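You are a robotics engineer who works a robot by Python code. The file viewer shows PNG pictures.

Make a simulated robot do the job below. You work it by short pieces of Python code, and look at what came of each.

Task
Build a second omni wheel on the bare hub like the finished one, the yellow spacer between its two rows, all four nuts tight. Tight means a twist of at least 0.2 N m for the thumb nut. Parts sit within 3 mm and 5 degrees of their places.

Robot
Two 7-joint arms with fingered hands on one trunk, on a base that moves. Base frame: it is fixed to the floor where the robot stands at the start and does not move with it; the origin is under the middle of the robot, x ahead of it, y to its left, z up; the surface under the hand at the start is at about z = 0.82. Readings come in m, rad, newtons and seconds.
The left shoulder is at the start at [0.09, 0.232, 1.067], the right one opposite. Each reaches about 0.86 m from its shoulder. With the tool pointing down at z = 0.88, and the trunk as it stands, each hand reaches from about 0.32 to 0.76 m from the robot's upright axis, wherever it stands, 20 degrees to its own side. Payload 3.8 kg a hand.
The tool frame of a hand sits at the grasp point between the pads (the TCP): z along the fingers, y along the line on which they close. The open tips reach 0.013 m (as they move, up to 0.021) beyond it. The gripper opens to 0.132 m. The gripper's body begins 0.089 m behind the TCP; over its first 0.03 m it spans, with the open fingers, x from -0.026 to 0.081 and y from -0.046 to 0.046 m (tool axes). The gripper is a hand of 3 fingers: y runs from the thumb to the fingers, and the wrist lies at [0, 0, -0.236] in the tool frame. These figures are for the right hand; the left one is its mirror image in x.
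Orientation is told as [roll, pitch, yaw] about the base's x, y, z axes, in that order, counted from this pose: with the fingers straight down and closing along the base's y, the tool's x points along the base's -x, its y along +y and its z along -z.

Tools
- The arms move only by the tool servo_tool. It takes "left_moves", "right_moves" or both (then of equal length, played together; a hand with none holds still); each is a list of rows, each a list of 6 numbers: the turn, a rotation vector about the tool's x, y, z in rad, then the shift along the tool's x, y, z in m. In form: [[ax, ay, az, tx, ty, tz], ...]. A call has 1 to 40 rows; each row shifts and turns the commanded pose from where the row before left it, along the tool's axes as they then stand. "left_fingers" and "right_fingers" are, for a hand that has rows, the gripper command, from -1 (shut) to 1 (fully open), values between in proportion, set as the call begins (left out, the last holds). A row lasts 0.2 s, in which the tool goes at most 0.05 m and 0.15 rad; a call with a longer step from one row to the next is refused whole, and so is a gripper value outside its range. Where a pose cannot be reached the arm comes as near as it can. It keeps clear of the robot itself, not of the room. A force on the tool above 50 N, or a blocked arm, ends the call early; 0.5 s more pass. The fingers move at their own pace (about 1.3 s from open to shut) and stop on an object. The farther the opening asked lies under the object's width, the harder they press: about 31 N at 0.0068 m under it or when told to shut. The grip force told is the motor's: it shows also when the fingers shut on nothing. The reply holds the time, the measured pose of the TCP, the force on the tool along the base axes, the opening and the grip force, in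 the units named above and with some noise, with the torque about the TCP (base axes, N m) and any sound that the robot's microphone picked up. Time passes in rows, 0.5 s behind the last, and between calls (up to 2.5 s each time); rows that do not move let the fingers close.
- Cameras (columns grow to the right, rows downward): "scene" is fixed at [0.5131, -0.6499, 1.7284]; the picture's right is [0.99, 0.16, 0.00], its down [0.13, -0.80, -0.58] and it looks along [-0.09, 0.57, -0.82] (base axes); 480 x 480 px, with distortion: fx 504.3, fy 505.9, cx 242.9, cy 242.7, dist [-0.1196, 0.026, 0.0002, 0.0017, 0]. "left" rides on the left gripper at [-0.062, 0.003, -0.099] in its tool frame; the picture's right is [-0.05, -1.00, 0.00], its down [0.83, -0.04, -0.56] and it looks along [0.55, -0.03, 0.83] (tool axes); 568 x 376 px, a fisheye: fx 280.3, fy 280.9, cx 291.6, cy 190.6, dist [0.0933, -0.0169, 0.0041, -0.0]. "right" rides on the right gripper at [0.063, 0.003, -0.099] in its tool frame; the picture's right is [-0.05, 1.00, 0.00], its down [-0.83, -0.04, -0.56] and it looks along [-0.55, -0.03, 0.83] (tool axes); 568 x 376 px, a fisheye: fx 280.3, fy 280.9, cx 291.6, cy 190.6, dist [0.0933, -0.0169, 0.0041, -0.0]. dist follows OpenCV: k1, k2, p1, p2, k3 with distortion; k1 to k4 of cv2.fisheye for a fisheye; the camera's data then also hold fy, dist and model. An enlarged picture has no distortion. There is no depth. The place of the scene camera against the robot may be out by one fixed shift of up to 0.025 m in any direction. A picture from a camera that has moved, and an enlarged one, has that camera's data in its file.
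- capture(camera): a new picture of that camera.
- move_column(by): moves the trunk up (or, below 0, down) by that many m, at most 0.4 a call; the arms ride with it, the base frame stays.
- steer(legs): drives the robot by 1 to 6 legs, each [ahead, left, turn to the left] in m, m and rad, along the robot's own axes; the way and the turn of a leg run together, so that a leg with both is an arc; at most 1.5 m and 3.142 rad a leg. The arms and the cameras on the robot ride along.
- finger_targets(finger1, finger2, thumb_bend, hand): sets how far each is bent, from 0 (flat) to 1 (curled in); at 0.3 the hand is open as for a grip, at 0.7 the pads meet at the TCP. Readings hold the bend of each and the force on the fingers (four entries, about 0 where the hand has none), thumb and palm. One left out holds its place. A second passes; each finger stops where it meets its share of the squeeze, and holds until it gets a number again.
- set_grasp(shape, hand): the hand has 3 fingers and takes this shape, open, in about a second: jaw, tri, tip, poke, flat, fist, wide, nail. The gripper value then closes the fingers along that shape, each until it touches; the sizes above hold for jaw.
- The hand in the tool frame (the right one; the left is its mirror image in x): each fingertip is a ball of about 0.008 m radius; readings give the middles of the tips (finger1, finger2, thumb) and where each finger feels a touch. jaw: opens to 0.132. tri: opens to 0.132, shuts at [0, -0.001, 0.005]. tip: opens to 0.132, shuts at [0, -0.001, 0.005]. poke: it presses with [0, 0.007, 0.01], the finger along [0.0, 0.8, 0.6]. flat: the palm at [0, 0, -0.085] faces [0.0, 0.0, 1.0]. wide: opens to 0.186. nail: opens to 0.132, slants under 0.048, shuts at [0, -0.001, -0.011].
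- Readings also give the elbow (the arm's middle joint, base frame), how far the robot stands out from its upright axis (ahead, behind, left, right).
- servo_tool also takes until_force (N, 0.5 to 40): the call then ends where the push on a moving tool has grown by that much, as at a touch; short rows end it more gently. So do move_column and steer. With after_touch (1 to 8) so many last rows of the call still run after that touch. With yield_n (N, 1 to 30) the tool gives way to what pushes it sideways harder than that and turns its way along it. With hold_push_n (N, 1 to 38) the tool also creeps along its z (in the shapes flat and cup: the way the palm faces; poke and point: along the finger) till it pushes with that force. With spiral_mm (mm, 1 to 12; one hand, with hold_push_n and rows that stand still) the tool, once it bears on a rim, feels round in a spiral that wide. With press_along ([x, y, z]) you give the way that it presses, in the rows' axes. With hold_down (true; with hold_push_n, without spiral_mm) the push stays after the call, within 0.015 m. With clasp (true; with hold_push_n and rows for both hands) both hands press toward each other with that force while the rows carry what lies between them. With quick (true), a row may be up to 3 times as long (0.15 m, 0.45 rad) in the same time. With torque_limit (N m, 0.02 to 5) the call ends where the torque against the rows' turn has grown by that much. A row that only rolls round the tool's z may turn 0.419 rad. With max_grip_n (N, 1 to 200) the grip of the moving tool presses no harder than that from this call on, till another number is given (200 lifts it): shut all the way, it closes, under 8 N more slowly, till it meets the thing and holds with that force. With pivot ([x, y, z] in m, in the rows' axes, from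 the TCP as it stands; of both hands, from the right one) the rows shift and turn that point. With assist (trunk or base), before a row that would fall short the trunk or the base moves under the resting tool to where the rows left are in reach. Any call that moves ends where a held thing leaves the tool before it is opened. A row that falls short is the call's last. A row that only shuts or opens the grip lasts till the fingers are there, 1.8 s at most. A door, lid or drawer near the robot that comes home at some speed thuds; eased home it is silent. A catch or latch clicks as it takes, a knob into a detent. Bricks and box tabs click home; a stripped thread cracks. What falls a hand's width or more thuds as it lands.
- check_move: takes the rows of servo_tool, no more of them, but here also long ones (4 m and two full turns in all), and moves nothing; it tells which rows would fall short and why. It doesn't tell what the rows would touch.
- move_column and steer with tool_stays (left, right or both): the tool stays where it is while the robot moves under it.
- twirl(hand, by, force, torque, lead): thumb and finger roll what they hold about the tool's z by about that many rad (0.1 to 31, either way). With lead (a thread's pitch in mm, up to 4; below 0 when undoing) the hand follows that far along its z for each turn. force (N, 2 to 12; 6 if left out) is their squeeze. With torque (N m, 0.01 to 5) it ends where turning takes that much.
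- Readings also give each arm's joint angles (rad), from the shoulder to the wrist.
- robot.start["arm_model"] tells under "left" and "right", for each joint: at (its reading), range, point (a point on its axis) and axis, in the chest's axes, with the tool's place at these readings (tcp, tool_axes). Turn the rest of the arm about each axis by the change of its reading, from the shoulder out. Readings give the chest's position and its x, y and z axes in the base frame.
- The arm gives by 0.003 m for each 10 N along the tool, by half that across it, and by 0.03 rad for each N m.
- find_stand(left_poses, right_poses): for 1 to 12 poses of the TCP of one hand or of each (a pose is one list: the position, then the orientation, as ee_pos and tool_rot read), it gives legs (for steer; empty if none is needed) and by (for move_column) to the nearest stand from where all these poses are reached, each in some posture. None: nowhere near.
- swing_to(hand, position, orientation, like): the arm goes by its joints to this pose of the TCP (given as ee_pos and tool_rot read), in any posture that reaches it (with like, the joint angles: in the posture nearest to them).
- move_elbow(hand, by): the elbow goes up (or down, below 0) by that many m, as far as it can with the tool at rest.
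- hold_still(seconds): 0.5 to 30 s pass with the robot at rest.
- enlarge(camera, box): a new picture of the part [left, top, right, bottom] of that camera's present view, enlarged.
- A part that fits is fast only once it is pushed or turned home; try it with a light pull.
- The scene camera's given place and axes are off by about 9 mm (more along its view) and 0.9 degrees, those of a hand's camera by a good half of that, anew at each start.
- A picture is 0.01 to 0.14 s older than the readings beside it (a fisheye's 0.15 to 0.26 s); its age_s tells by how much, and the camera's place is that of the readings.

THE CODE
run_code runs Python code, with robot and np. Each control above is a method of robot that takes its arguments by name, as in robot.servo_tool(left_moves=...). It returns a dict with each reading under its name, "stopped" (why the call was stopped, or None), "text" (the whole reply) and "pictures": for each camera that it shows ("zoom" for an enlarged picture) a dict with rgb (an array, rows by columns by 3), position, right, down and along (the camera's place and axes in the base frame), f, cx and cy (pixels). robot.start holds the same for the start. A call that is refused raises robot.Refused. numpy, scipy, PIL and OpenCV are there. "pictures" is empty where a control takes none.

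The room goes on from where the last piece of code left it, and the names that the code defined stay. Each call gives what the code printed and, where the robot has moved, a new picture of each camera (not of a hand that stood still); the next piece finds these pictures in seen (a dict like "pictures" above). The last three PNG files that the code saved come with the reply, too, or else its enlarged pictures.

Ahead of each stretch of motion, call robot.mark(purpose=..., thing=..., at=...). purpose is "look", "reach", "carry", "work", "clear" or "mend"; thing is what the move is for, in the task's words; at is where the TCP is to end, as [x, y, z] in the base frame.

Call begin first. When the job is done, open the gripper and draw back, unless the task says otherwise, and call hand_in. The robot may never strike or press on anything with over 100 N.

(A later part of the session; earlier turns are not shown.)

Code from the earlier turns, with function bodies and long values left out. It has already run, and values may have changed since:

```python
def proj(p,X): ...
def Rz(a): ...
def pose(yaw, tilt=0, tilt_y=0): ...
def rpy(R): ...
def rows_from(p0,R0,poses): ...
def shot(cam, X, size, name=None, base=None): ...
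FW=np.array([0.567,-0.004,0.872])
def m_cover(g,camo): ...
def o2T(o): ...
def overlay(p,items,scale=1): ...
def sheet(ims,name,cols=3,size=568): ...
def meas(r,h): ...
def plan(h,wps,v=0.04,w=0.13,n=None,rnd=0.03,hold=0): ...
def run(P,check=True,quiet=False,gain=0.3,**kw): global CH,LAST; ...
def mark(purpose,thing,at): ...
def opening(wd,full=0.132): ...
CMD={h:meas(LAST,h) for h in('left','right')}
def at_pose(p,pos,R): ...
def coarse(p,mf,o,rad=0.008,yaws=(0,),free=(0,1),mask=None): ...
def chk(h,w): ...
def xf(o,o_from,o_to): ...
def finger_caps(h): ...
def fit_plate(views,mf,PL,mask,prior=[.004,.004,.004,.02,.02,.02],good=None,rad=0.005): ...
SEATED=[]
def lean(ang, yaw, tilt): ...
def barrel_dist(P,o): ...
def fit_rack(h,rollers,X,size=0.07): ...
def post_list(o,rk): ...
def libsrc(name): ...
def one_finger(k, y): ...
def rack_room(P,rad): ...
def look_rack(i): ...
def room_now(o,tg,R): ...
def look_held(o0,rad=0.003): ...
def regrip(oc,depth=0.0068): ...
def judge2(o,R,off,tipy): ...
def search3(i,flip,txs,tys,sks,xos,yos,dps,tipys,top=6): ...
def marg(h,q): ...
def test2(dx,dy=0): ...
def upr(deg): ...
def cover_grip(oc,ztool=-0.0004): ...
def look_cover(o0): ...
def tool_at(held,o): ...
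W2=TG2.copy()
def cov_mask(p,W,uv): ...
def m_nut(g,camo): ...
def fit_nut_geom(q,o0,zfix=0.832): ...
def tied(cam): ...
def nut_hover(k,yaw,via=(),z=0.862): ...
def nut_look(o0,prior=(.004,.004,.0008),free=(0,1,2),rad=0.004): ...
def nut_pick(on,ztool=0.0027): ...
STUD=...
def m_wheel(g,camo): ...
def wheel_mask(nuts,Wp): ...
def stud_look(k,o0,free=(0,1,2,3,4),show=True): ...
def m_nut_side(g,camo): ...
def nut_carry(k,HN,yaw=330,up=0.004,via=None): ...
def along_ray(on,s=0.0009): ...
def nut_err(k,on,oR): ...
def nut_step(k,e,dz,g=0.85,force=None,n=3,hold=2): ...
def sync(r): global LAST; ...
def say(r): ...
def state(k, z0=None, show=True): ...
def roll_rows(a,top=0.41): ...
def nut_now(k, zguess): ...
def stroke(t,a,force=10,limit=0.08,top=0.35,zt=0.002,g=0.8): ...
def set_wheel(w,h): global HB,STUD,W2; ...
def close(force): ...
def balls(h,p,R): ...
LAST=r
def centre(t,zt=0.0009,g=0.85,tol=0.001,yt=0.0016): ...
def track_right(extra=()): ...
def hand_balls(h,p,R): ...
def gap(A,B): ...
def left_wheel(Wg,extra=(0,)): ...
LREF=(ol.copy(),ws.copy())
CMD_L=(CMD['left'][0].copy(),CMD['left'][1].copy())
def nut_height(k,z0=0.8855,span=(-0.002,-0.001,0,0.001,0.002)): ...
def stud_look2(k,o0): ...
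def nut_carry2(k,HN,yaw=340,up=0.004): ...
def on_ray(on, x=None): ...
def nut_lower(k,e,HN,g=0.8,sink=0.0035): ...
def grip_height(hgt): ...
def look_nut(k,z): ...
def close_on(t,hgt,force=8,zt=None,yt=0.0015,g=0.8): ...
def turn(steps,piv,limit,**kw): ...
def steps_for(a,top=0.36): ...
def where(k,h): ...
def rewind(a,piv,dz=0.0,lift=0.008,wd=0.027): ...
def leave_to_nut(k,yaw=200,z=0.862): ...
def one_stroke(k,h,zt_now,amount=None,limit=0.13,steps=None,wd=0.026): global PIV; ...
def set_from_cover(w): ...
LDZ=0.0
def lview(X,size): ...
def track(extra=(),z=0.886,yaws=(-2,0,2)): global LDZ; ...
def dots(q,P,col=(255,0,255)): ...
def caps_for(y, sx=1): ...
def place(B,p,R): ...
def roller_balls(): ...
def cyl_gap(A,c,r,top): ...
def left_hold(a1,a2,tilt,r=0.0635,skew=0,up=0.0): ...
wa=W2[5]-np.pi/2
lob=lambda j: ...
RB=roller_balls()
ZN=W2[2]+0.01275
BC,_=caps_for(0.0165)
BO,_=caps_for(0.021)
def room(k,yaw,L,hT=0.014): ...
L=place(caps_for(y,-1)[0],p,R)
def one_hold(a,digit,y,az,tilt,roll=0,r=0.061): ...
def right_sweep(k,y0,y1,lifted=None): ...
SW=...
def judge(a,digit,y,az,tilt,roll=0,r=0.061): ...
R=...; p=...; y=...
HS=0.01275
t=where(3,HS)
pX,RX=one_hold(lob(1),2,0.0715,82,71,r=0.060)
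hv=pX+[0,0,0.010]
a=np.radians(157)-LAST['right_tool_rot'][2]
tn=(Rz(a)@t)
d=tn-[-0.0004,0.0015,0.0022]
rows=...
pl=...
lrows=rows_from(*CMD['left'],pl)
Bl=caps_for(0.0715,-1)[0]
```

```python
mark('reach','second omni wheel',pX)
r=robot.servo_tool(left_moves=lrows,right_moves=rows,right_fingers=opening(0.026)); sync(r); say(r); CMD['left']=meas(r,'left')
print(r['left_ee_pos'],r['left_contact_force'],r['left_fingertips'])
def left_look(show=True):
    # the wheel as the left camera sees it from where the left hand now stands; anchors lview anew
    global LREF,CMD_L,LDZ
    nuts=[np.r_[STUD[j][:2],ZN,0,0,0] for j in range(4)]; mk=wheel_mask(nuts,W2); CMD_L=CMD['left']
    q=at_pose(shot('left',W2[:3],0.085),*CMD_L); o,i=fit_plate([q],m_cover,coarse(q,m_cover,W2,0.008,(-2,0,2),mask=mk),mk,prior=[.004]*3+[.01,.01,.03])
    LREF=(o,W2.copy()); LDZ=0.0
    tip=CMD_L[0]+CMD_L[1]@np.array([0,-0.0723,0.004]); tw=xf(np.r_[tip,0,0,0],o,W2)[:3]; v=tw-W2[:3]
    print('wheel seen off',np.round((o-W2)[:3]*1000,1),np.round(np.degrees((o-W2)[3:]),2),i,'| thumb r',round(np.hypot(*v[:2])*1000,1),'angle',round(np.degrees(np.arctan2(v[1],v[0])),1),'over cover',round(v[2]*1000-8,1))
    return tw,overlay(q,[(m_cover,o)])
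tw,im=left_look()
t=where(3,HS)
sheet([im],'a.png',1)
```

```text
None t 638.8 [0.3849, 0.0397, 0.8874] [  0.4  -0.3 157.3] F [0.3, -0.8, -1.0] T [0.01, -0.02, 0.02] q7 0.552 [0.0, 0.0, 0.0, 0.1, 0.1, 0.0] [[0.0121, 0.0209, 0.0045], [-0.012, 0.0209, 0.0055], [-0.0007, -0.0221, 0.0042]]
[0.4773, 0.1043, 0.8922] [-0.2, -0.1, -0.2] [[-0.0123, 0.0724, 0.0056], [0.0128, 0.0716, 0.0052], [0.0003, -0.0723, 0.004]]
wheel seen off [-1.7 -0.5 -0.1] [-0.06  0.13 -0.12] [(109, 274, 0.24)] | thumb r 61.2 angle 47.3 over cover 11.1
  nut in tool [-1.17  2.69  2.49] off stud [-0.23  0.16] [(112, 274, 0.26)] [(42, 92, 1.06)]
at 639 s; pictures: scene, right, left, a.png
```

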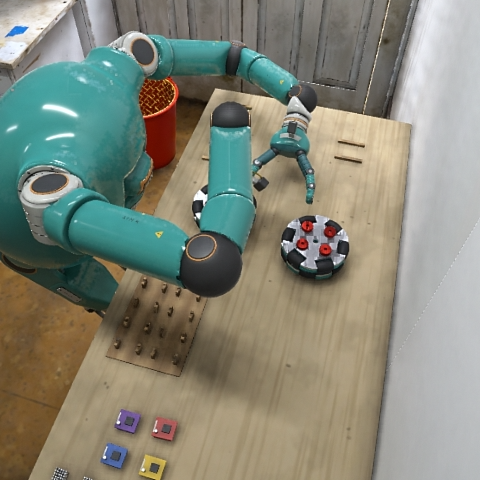

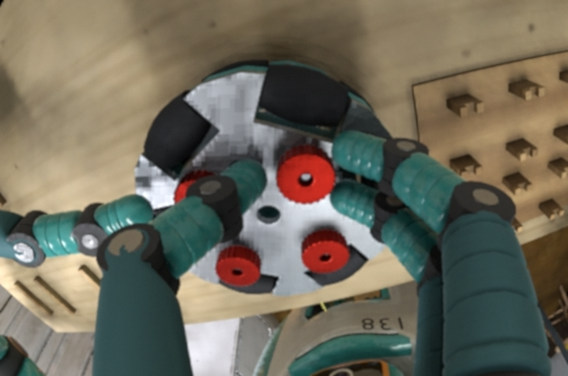

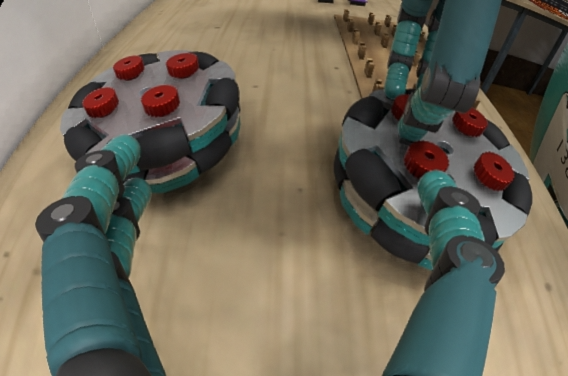

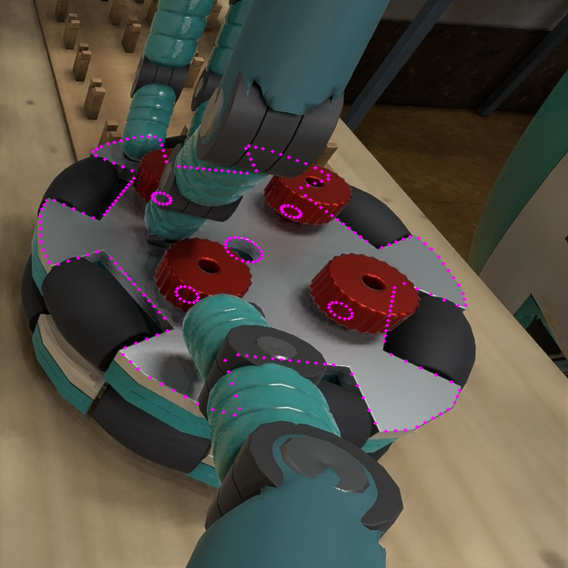

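```python
def left_press(gap_,force=6.5,dxy=(0,0),more=0.006):
    p,R=CMD['left']; zs=[z for z in (0.35*gap_,0.65*gap_,0.85*gap_) if gap_>0.003]+list(np.arange(gap_-0.0004,gap_+more,0.0007))
    ps=[(p+np.r_[np.array(dxy)*min(1,(j+1)/2),-z],R) for j,z in enumerate(zs)]+[None]*0
    mark('work','second omni wheel',p+np.r_[dxy,-gap_-0.002])
    r=run({'left':ps},gain=0,quiet=True,until_force=force); CMD['right']=meas(r,'right')
    print(r['stopped'],r['left_ee_pos'],'F',r['left_contact_force'],'T',r['left_wrist_torque'],r['left_finger forces'],r['left_fingertips'],r.get('left_touch')); return r
r=left_press(0.0111,dxy=(-0.0008,-0.0008))
tw,im=left_look()
t=where(3,HS)
sheet([im],'a.png',1)
```

```text
None [0.4795, 0.1053, 0.8796] F [4.9, 6.3, 12.4] T [-0.21, 1.15, -0.38] [0.1, 0.0, 0.0, 0.0, 0.1, 0.0] [[-0.0123, 0.0724, 0.0056], [0.0128, 0.0716, 0.0052], [0.0003, -0.0723, 0.004]] None
wheel seen off [ 0.1 -0.  -0.3] [ 0.08  0.09 -0.03] [(112, 274, 0.36)] | thumb r 61.9 angle 47.4 over cover -0.2
  nut in tool [-0.79  2.72  2.54] off stud [-0.27  0.18] [(116, 274, 0.24)] [(48, 92, 0.94)]
at 642 s; pictures: scene, left, a.png
```

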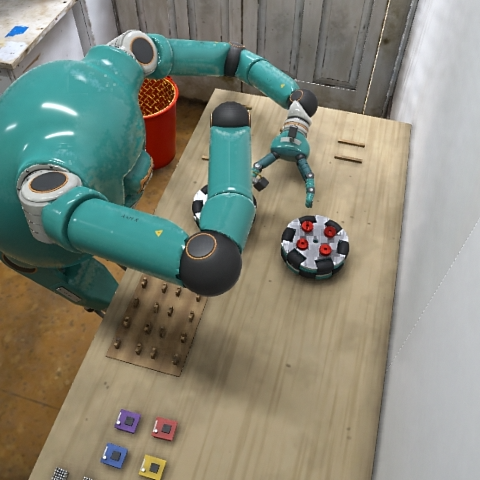

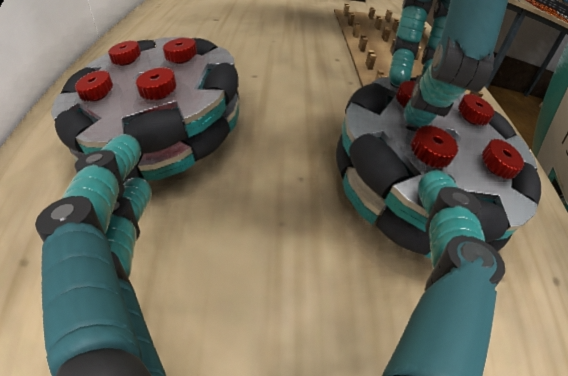

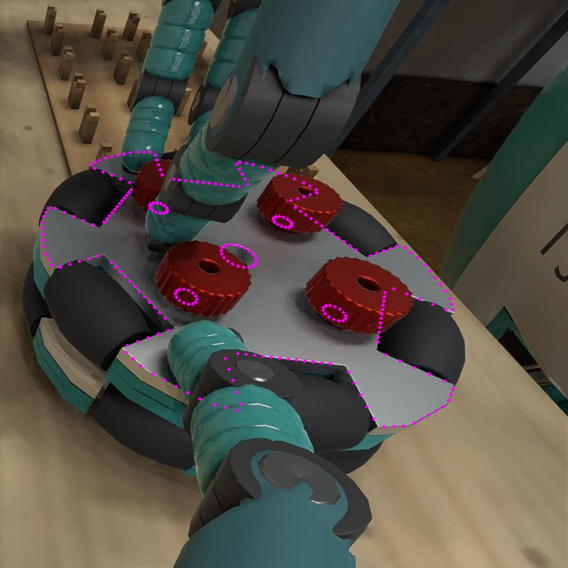

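```python
def firm(t,zt=0.0013,force=20,left=None):
    d=np.array(t)-[-0.0004,0.0017,zt]; d[:2]*=0.8
    mark('work','thumb nut',CMD['right'][0]+CMD['right'][1]@d); kw={}
    if np.linalg.norm(d)>0.0022:
        r=robot.servo_tool(right_moves=[[0,0,0]+[float(x) for x in d]]); sync(r); d=d*0
    if left is not None: kw['left_moves']=[[0,0,0]+[float(x) for x in CMD['left'][1].T@np.array(left)]]+[[0]*6]*3
    r=robot.servo_tool(right_moves=[[0,0,0]+[float(x) for x in d]]+[[0]*6]*3,right_fingers=opening(0.006),max_grip_n=force,**kw); sync(r); CMD['left']=meas(r,'left'); both(r); return r
def both(r):
    say(r); print('   touch',r.get('right_touch'),'grip',r['right_finger_force'],'| left F',r['left_contact_force'],'T',r['left_wrist_torque'],[l for l in r['text'].split('\n') if 'sound' in l])
r=firm(t,left=[0.0007,0.0009,0.0009])
t=where(3,HS)
tw,im=left_look()
sheet([overlay(at_pose(shot('right',np.r_[STUD[3][:2],ZN],0.03),*CMD['right']),[]),overlay(lview(np.r_[STUD[3][:2],0.88],0.03),[])],'a.png',2)
```

```text
stopped in row 4 (right hand): the held thing left the tool; the commanded pose is now the measured one t 643.3 [0.3833, 0.038, 0.897] [  0.4  -0.3 157.3] F [-3.0, -4.4, 20.7] T [-0.31, 0.28, 0.02] q7 0.546 [0.0, 0.0, 0.0, 0.1, 0.1, 0.0] [[0.0115, 0.0096, 0.0041], [-0.0123, 0.0103, 0.0038], [0.001, -0.011, 0.0045]]
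   touch None grip 0.1 | left F [1.6, 1.0, 2.5] T [0.0, 0.21, -0.16] []
  nut in tool [-0.32  1.87 10.36] off stud [-0.35  0.68] [(86, 274, 0.25)] [(12, 92, 1.39)]
wheel seen off [-0.3 -1.6 -1.4] [-0.23 -0.    0.07] [(105, 274, 0.26)] | thumb r 63.4 angle 49.1 over cover 1.0
at 643 s; pictures: scene, right, a.png
```

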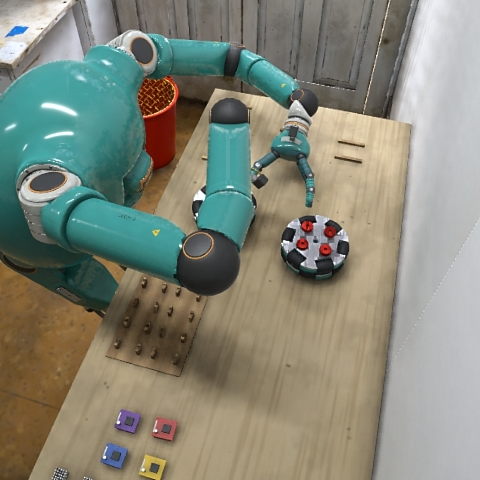

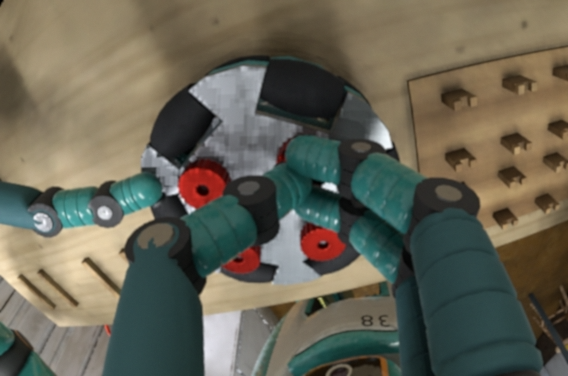

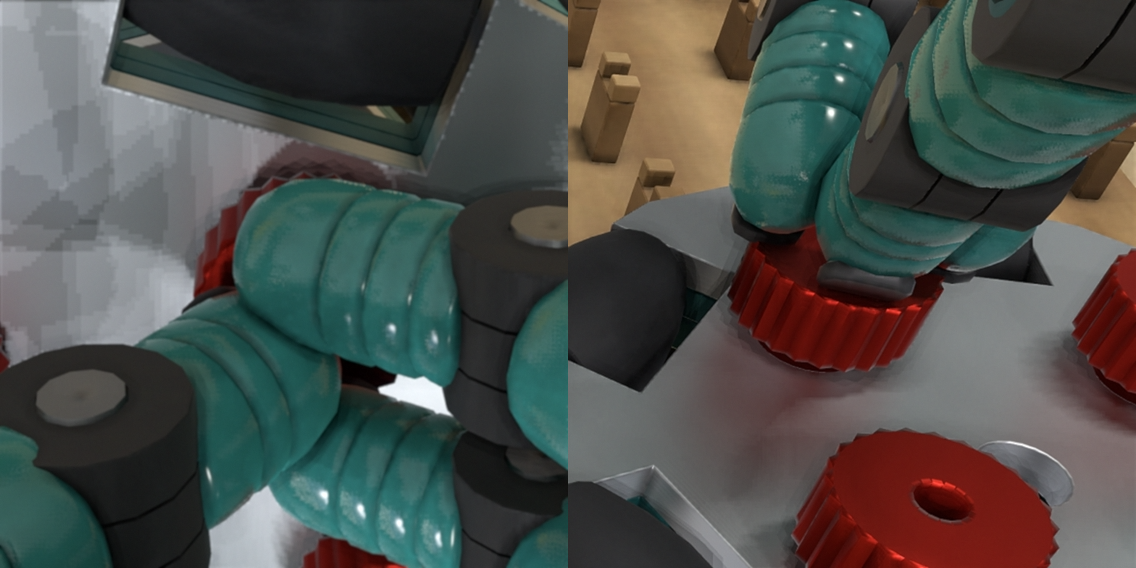

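```python
import cv2
def tips_in_left(k,size=0.022):
    # the right fingertips as reckoned through the right camera, drawn in the left camera's picture
    nuts=[np.r_[STUD[j][:2],ZN,0,0,0] for j in range(4)]; mk=wheel_mask(nuts,W2)
    q=at_pose(shot('right',W2[:3],0.075),*CMD['right']); oc,i=fit_plate([q],m_cover,coarse(q,m_cover,W2,0.004,(-2,0,2),mask=mk),mk,prior=[.003]*3+[.005,.005,.04])
    p,R=CMD['right']; tcp=xf(np.r_[p,0,0,0],oc,W2)[:3]; print('TCP over cover',round((tcp[2]-W2[2])*1000,2),i)
    ql=lview(np.r_[STUD[k][:2],tcp[2]-0.008],size); im=np.ascontiguousarray(overlay(ql,[(m_nut_side,nuts[k])]))
    for tp in LAST['right_fingertips']:
        c=xf(np.r_[p+R@np.array(tp),0,0,0],oc,W2)[:3]; v=c-ql['position']; e1=np.cross(v,[0,0,1]); e1/=np.linalg.norm(e1); e2=np.cross(v,e1); e2/=np.linalg.norm(e2)
        a=np.linspace(0,2*np.pi,40)
        for u in proj(ql,c+0.008*(np.outer(np.cos(a),e1)+np.outer(np.sin(a),e2))): cv2.circle(im,(int(round(u[0])),int(round(u[1]))),1,(255,255,0),-1)
    return im
sheet([tips_in_left(3)],'a.png',1)
```

```text
TCP over cover 23.09 [(86, 274, 0.25)]
at 643 s; pictures: a.png
```

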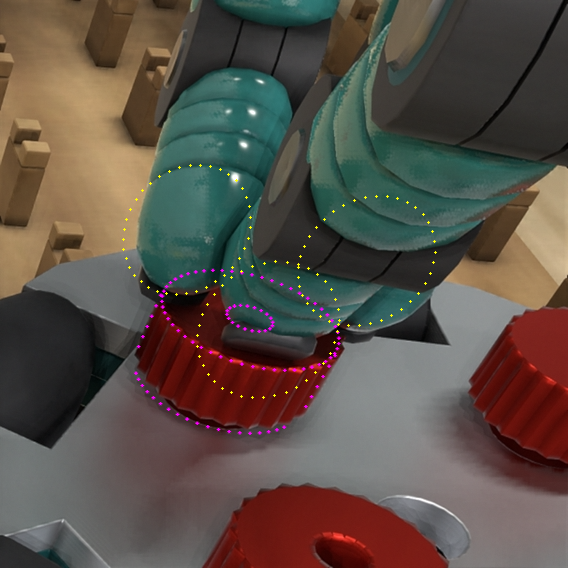

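```python
mark('mend','thumb nut',CMD['right'][0]-[0,0,0.0115])
rows=[[0,0,0,0,0,-0.0015],[0,0,0.11,0,0,0],[0,0,0,0,0,0.005],[0,0,0,0,0,0.004],[0,0,0,0,0,0.0015],[0]*6,[0]*6]
r=robot.servo_tool(right_moves=rows,right_fingers=opening(0.026)); sync(r); CMD['left']=meas(r,'left'); both(r)
track_right(); t=where(3,HS); tw,im=left_look()
sheet([tips_in_left(3),im],'a.png',2)
```

```text
None t 644.9 [0.3841, 0.0371, 0.8858] [  0.4  -0.2 150.8] F [-0.9, -1.2, 15.4] T [0.05, 0.02, -0.04] q7 0.66 [0.0, 0.0, 0.0, 0.0, 0.0, 0.0] [[0.0121, 0.0208, 0.0045], [-0.0125, 0.0213, 0.0049], [0.0002, -0.0219, 0.0041]]
   touch None grip 0.0 | left F [1.8, 1.7, 4.3] T [-0.06, 0.36, -0.15] []
wheel moved mm [ -8.87 -17.39] deg -12.06 z 0.51 [-0.16 -0.08] [(124, 274, 0.23)]
  nut in tool [-0.53  0.62  0.39] off stud [-0.19  0.24] [(122, 274, 0.25)] [(42, 92, 1.11)]
wheel seen off [-1.6  0.9 -0.6] [-0.01  0.11  0.22] [(116, 274, 0.38)] | thumb r 63.6 angle 48.8 over cover 0.4
TCP over cover 13.13 [(124, 274, 0.25)]
at 645 s; pictures: scene, right, a.png
```

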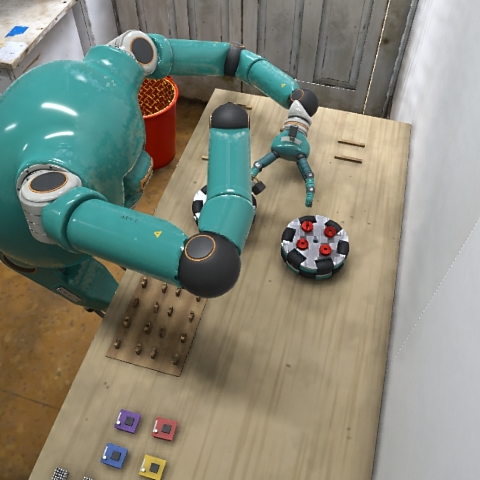

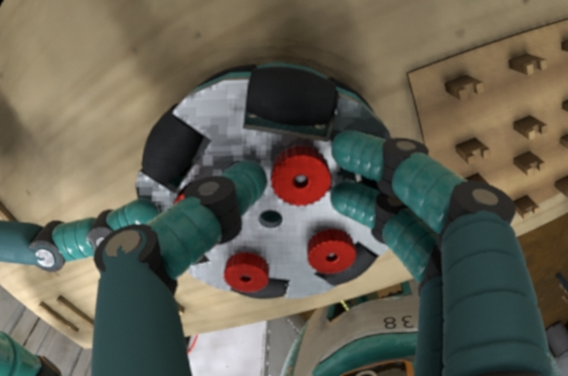

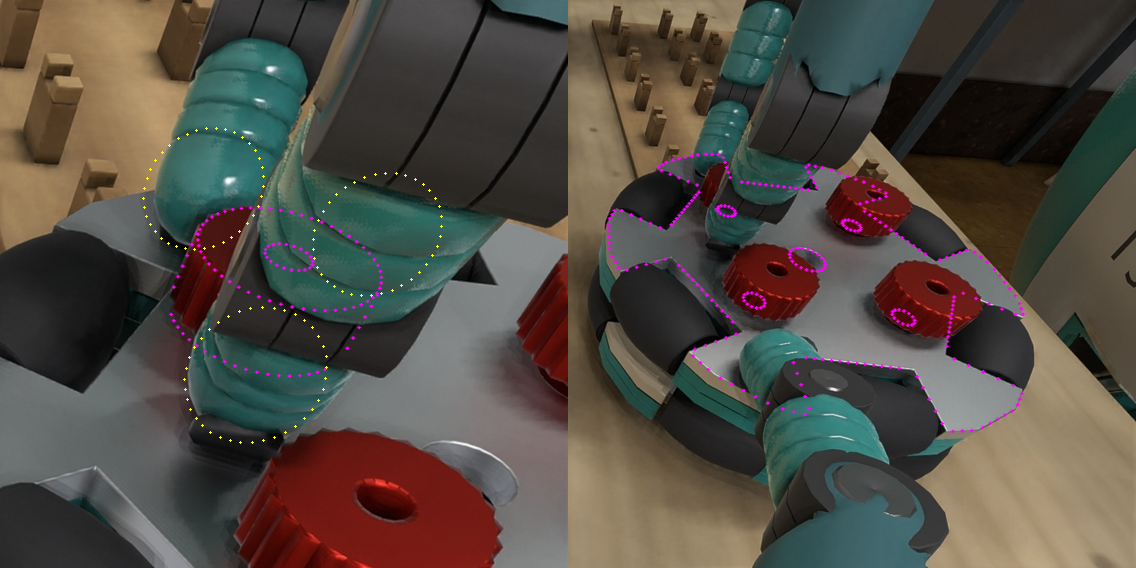

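```python
d=np.array(t)-[-0.0004,0.0017,0]; d[:2]*=0.8; d[2]=-0.0045
mark('work','thumb nut',CMD['right'][0]+[0,0,0.001])
lm=[[0,0,0]+[float(x) for x in CMD['left'][1].T@np.array([0.0003,0.0004,-0.0014])]]+[[0]*6]*2
r=robot.servo_tool(right_moves=[[0,0,0,0,0,float(d[2])],[0,0,0,float(d[0]),float(d[1]),0],[0]*6],left_moves=lm); sync(r); CMD['left']=meas(r,'left'); both(r)
t=where(3,HS)
```

```text
None t 645.6 [0.3832, 0.0371, 0.8863] [  0.5  -0.3 151. ] F [-0.3, 0.3, -0.7] T [0.0, 0.01, -0.02] q7 0.656 [0.1, 0.0, 0.0, 0.0, 0.0, 0.0] [[0.0121, 0.0208, 0.0045], [-0.0125, 0.0213, 0.0049], [0.0002, -0.0219, 0.0041]]
   touch None grip 0.1 | left F [0.6, 0.1, 2.5] T [0.19, 0.04, -0.04] []
  nut in tool [-1.42  1.05  1.18] off stud [-0.22  0.26] [(116, 274, 0.25)] [(44, 92, 1.06)]
at 646 s; pictures: scene, 2460_zoom.png, 2462_zoom.png
```

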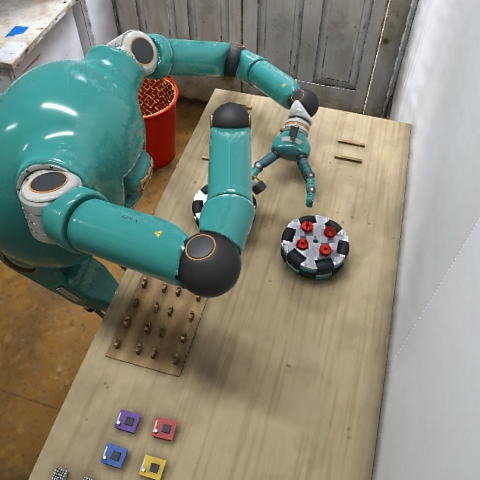

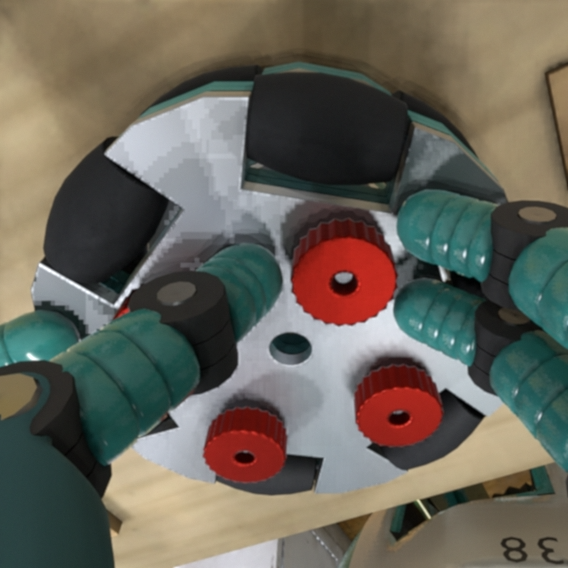

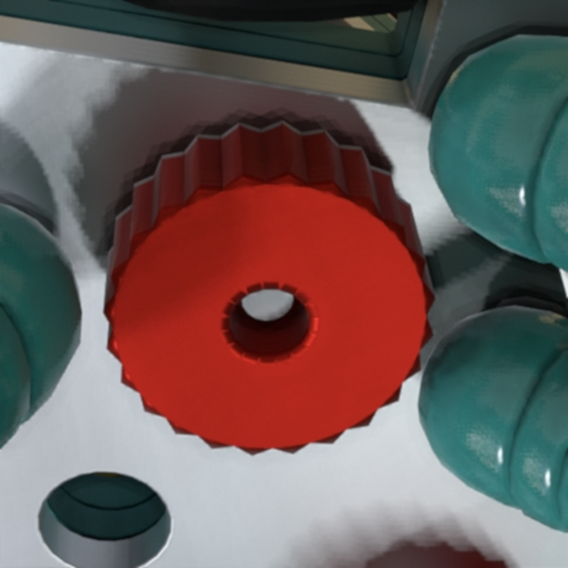

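```python
def lrow(v,n): return [[0,0,0]+[float(x) for x in CMD['left'][1].T@np.array(v)]]+[[0]*6]*(n-1)
d=np.array(t)-[-0.0004,0.0015,0.0010]; d[:2]*=0.8
mark('work','thumb nut',CMD['right'][0]+CMD['right'][1]@d)
r=robot.servo_tool(right_moves=[[0,0,0]+[float(x) for x in d]]+[[0]*6]*3,left_moves=lrow([0.0003,0.0004,-0.002],4),right_fingers=opening(0.0115),max_grip_n=7.9); sync(r); CMD['left']=meas(r,'left'); both(r); print(r['right_mean force'],r['left_mean force'],r['right_bend'])
t=where(3,HS); left_look()
sheet([tips_in_left(3)],'a.png',1)
```

```text
None t 646.9 [0.3842, 0.0397, 0.8906] [  0.2  -0.1 150.9] F [0.9, 2.7, 14.4] T [0.36, -0.01, -0.07] q7 0.66 [0.1, 0.0, 0.1, 0.1, 0.0, 0.1] [[0.0123, 0.0143, 0.004], [-0.012, 0.0122, 0.004], [0.0001, -0.012, 0.0008]]
   touch None grip 7.9 | left F [3.5, 4.6, 9.9] T [-0.14, 0.91, -0.34] []
[-0.87, 1.74, 3.25] [2.12, 2.01, 7.24] [0.67, 0.68, 0.65]
  nut in tool [0.47 2.17 3.62] off stud [-0.18  0.29] [(107, 274, 0.23)] [(25, 92, 1.12)]
wheel seen off [-0.1  1.1 -0.9] [-0.03  0.13  0.12] [(119, 274, 0.32)] | thumb r 66.2 angle 48.8 over cover -0.4
TCP over cover 16.36 [(107, 274, 0.23)]
at 647 s; pictures: scene, right, a.png
```

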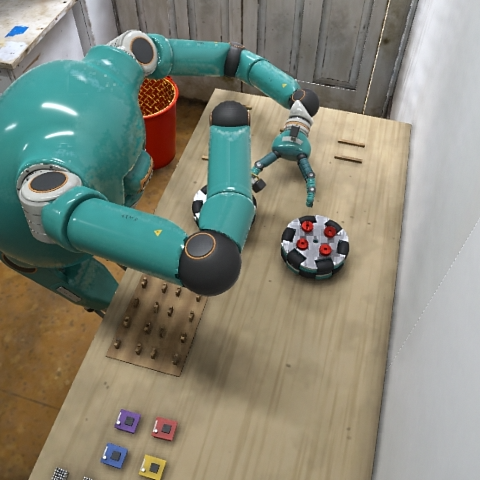

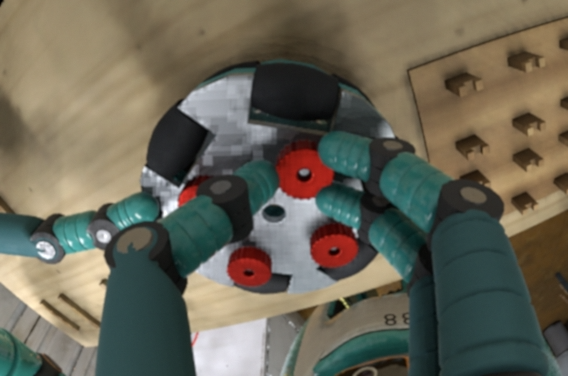

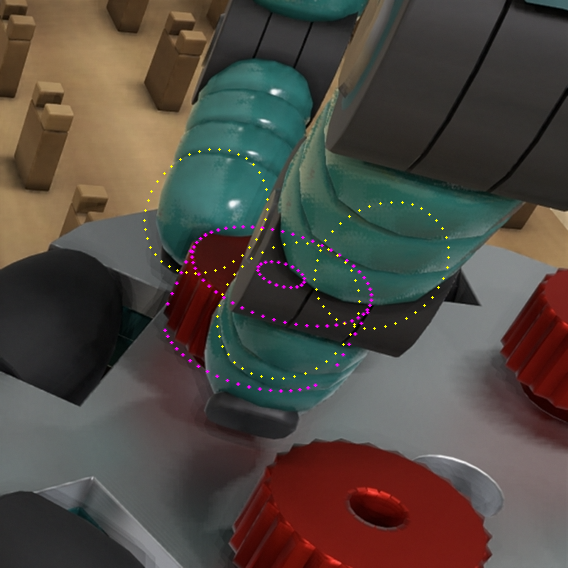

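```python
q=at_pose(shot('right',np.r_[STUD[3][:2],ZN],0.035),*CMD['right']); print(q.get('age_s'))
t=where(3,HS)
sheet([overlay(q,[]),tips_in_left(3,0.03)],'a.png',2)
c=robot.check_move(right_moves=[[0,0,0,0,0,-0.001]]); print(c.keys()); print(c['text'])
```

```text
0.239
  nut in tool [0.47 2.16 3.62] off stud [-0.18  0.29] [(106, 274, 0.22)] [(26, 92, 1.01)]
TCP over cover 16.36 [(108, 274, 0.24)]
dict_keys(['stopped', 'text', 'every row is in reach', 'right fingertips at the last pose, as now bent (base frame)', 'pictures'])
every row is in reach
right fingertips at the last pose, as now bent (base frame): [[0.388, 0.021, 0.884], [0.368, 0.034, 0.884], [0.39, 0.049, 0.887]]
at 647 s; pictures: scene, a.png
```

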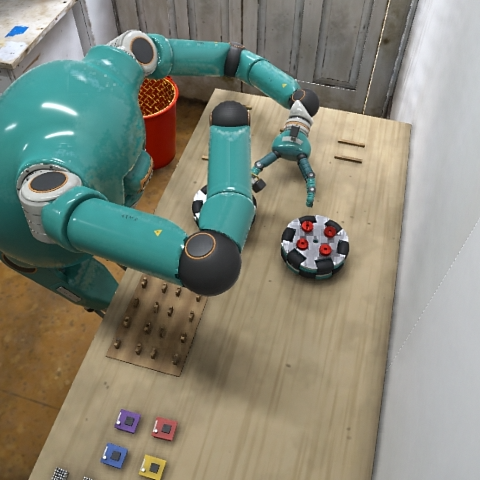

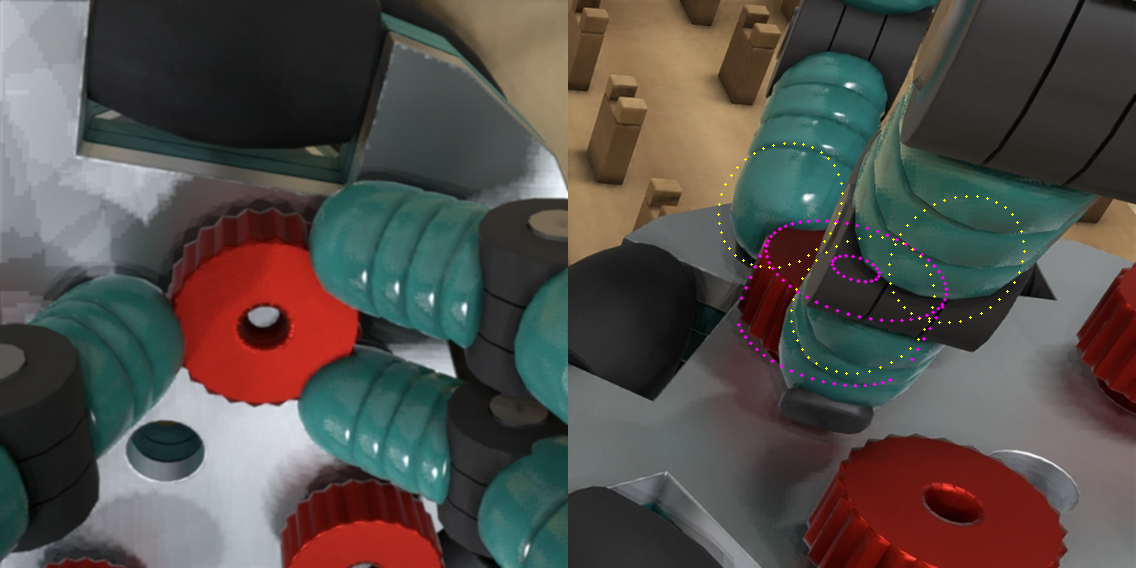

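```python
mark('mend','thumb nut',CMD['right'][0]-[0,0,0.003])
r=robot.servo_tool(right_moves=[[0,0,0,0,0,-0.0013],[0]*6,[0]*6],right_fingers=opening(0.026),max_grip_n=8); sync(r); CMD['left']=meas(r,'left'); both(r)
track_right(); t=where(3,HS); tw,im=left_look()
```

```text
None t 647.9 [0.3832, 0.0394, 0.8879] [  0.5  -0.3 150.9] F [0.7, 0.5, -0.2] T [-0.02, -0.01, 0.01] q7 0.661 [0.0, 0.0, 0.0, 0.0, 0.0, 0.0] [[0.0112, 0.0216, 0.0052], [-0.0117, 0.0211, 0.0049], [0.0, -0.021, 0.0042]]
   touch None grip 0.1 | left F [3.8, 4.5, 10.6] T [-0.19, 0.93, -0.35] []
wheel moved mm [ -9.97 -16.41] deg -11.89 z -0.07 [-0.05 -0.29] [(115, 274, 0.26)]
  nut in tool [0.07 1.82 3.14] off stud [-0.15  0.22] [(120, 274, 0.21)] [(42, 92, 1.15)]
wheel seen off [ 0.8  0.5 -1. ] [-0.06  0.06 -0.22] [(120, 274, 0.36)] | thumb r 66.2 angle 48.6 over cover -0.5
at 648 s; pictures: scene, right, 2492_zoom.png, 2494_zoom.png, 2496_zoom.png
```

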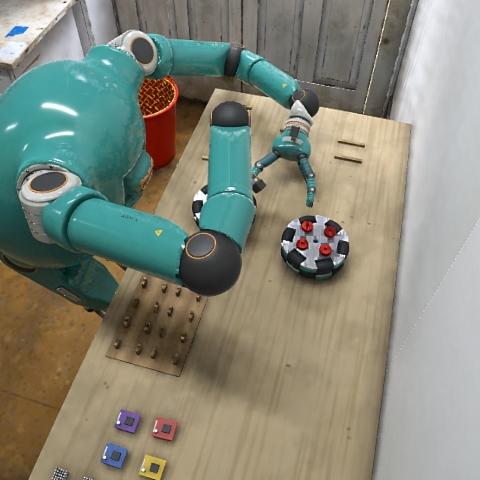

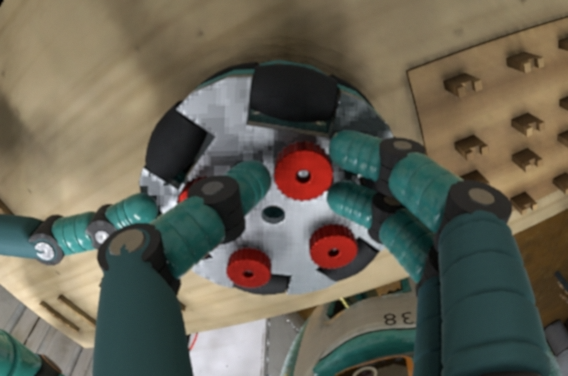

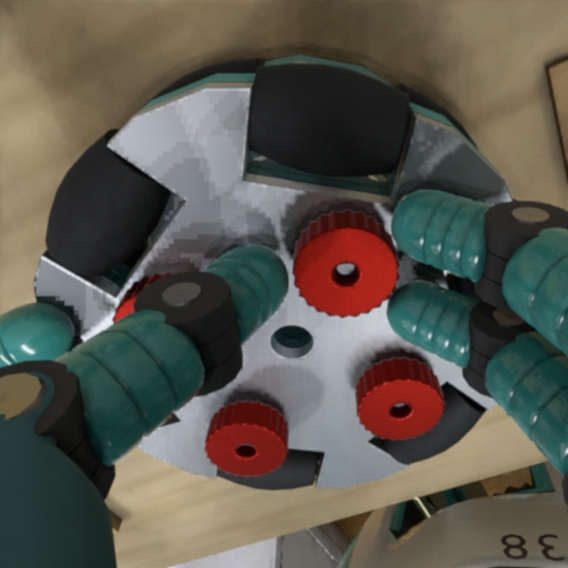

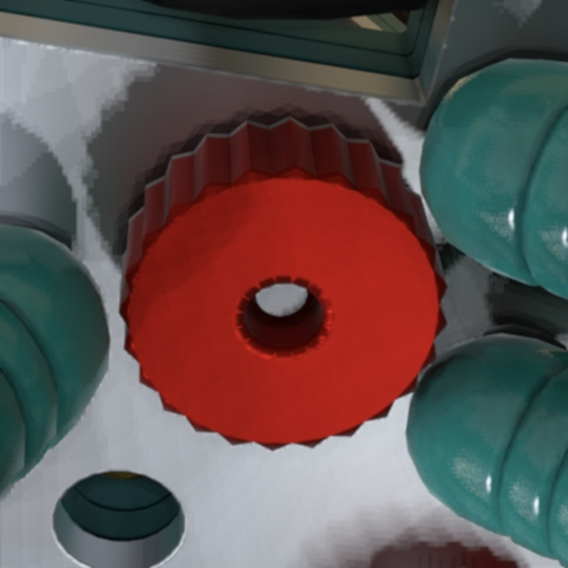

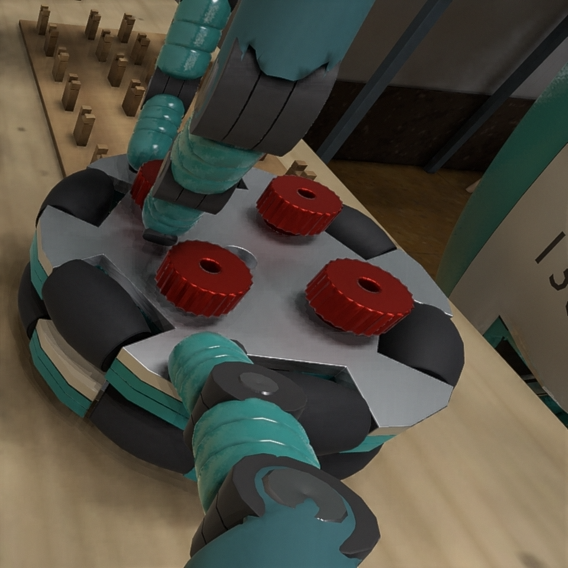

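```python
r=close_on(t,HS,8,zt=0.0021); both(r); print(r['right_mean force'])
t=where(3,HS)
```

```text
None t 649.0 [0.384, 0.0404, 0.8922] [  0.4  -0.2 150.7] F [0.7, 1.6, 15.8] T [0.08, -0.06, -0.1] q7 0.658 [0.1, 0.0, 0.0, 0.0, 0.1, 0.0] [[0.0124, 0.0141, 0.0052], [-0.0119, 0.0149, 0.005], [-0.0007, -0.0151, 0.0027]]
None t 649.0 [0.384, 0.0404, 0.8922] [  0.4  -0.2 150.7] F [0.7, 1.6, 15.8] T [0.08, -0.06, -0.1] q7 0.658 [0.1, 0.0, 0.0, 0.0, 0.1, 0.0] [[0.0124, 0.0141, 0.0052], [-0.0119, 0.0149, 0.005], [-0.0007, -0.0151, 0.0027]]
   touch None grip 7.1 | left F [3.9, 3.2, 9.3] T [-0.14, 0.88, -0.32] []
[0.67, 0.1, 6.12]
  nut in tool [-0.47  1.5   4.86] off stud [-0.16  0.28] [(117, 274, 0.23)] [(30, 92, 1.09)]
at 649 s; pictures: scene, right, 2500_zoom.png, 2502_zoom.png
```

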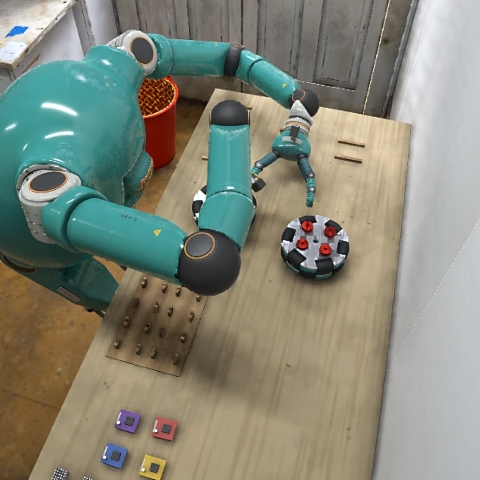

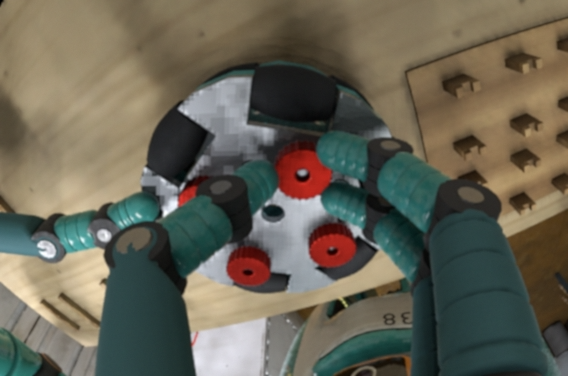

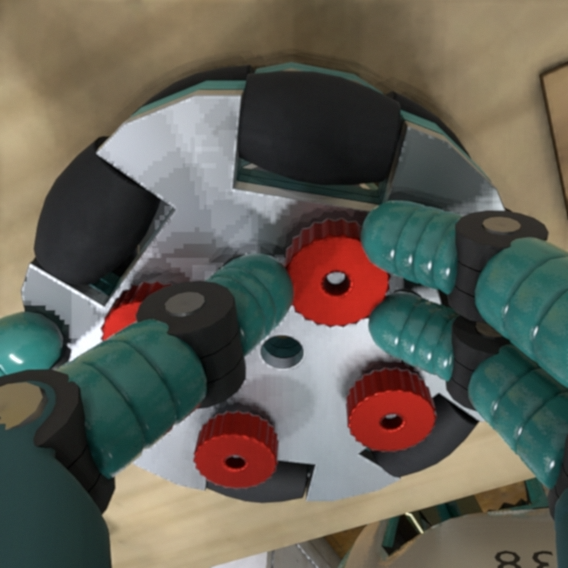

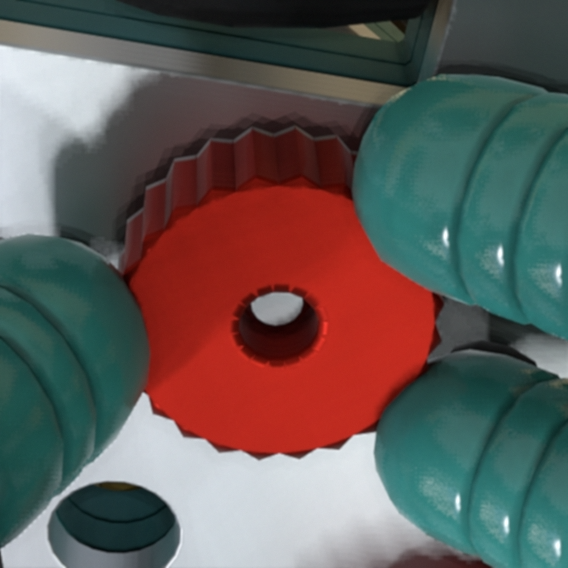

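```python
mark('mend','thumb nut',CMD['right'][0]-[0,0,0.005])
Rl=CMD['left'][1]
lm=[[0,0,0]+[float(x) for x in Rl.T@np.array(v)] for v in ([0,0,0.004],[-0.0012,-0.0015,0.002],[-0.0008,-0.001,0],[0,0,0])]
r=robot.servo_tool(right_moves=[[0]*6]*4,left_moves=lm,right_fingers=opening(0.026)); sync(r); CMD['left']=meas(r,'left'); both(r)
track_right(); t=where(3,HS); tw,im=left_look(); sheet([im],'a.png',1)
```

```text
None t 651.0 [0.3845, 0.04, 0.8919] [  0.4  -0.2 150.7] F [0.2, -0.1, 0.2] T [0.02, 0.01, -0.02] q7 0.66 [0.1, 0.0, 0.0, 0.1, 0.1, 0.1] [[0.0125, 0.0215, 0.0054], [-0.0119, 0.0218, 0.0048], [0.0008, -0.0228, 0.0039]]
   touch None grip 0.1 | left F [0.4, 0.4, -0.3] T [0.0, 0.0, 0.0] []
wheel moved mm [ -8.93 -15.58] deg -11.95 z 0.91 [-0.05 -0.09] [(117, 274, 0.31)]
  nut in tool [-0.32  1.77  6.08] off stud [-0.2   0.19] [(128, 274, 0.31)] [(50, 92, 0.9)]
wheel seen off [-1.5 -2.6  0.3] [-0.02  0.06  0.23] [(107, 274, 0.29)] | thumb r 61.4 angle 48.1 over cover 2.6
at 651 s; pictures: scene, right, left, a.png
```

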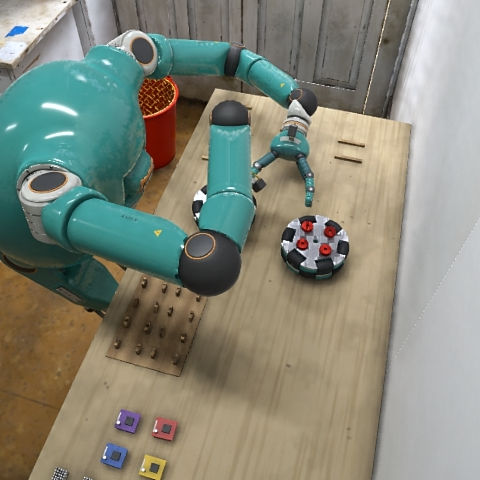

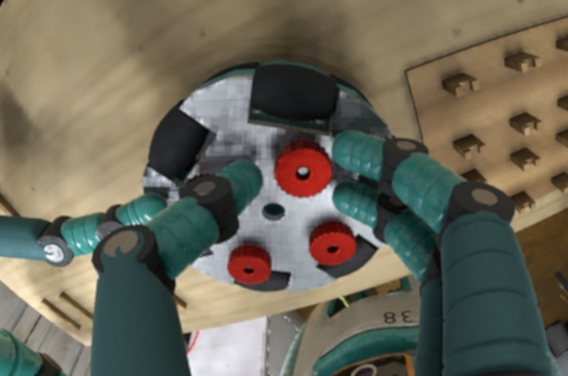

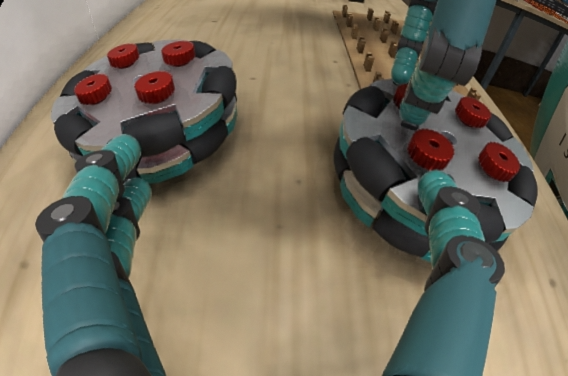

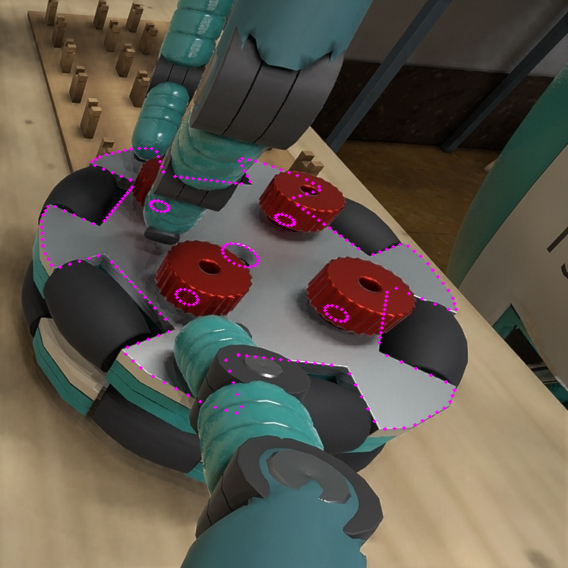

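```python
mark('work','thumb nut',CMD['right'][0]-[0,0,0.004])
r=robot.servo_tool(right_moves=[[0,0,0,0,0,0.0036],[0]*6,[0]*6]); sync(r); both(r)
t=where(3,HS)
r=close_on(t,HS,8,zt=max(0.0022,min(t[2],0.0028))); both(r); print(r['right_mean force'])
t=where(3,HS)
```

```text
None t 651.6 [0.3844, 0.0394, 0.8867] [  0.3  -0.1 150.9] F [1.3, -1.2, 11.6] T [0.12, -0.09, -0.02] q7 0.661 [0.1, 0.0, 0.1, 0.0, 0.0, 0.0] [[0.0125, 0.0215, 0.0054], [-0.0119, 0.021, 0.0056], [0.0, -0.022, 0.0042]]
   touch None grip 0.1 | left F [0.5, 0.7, -0.5] T [0.01, -0.01, 0.03] []
  nut in tool [-0.42  2.46  0.72] off stud [-0.15  0.22] [(125, 274, 0.25)] [(45, 92, 1.07)]
None t 652.7 [0.3828, 0.0383, 0.8858] [  0.4  -0.2 150.9] F [0.5, 3.5, 0.1] T [-0.13, 0.05, -0.02] q7 0.663 [2.1, 1.5, 0.0, 0.1, 3.9, 0.1] [[0.0121, 0.0133, 0.0043], [-0.0119, 0.0122, 0.0042], [0.0, -0.0138, 0.0032]]
None t 652.7 [0.3828, 0.0383, 0.8858] [  0.4  -0.2 150.9] F [0.5, 3.5, 0.1] T [-0.13, 0.05, -0.02] q7 0.663 [2.1, 1.5, 0.0, 0.1, 3.9, 0.1] [[0.0121, 0.0133, 0.0043], [-0.0119, 0.0122, 0.0042], [0.0, -0.0138, 0.0032]]
   touch [[0.0097, 0.0105, 0.0046], [-0.0081, 0.0097, 0.0043], [0.0008, -0.0106, 0.0035]] grip 7.7 | left F [-0.1, -0.8, 0.3] T [-0.01, -0.02, 0.03] []
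[0.76, 1.09, 2.87]
  nut in tool [-0.26  1.45  0.1 ] off stud [-0.23  0.24] [(110, 274, 0.24)] [(33, 92, 0.87)]
at 653 s; pictures: scene, right, 2518_zoom.png, 2521_zoom.png, 2523_zoom.png
```

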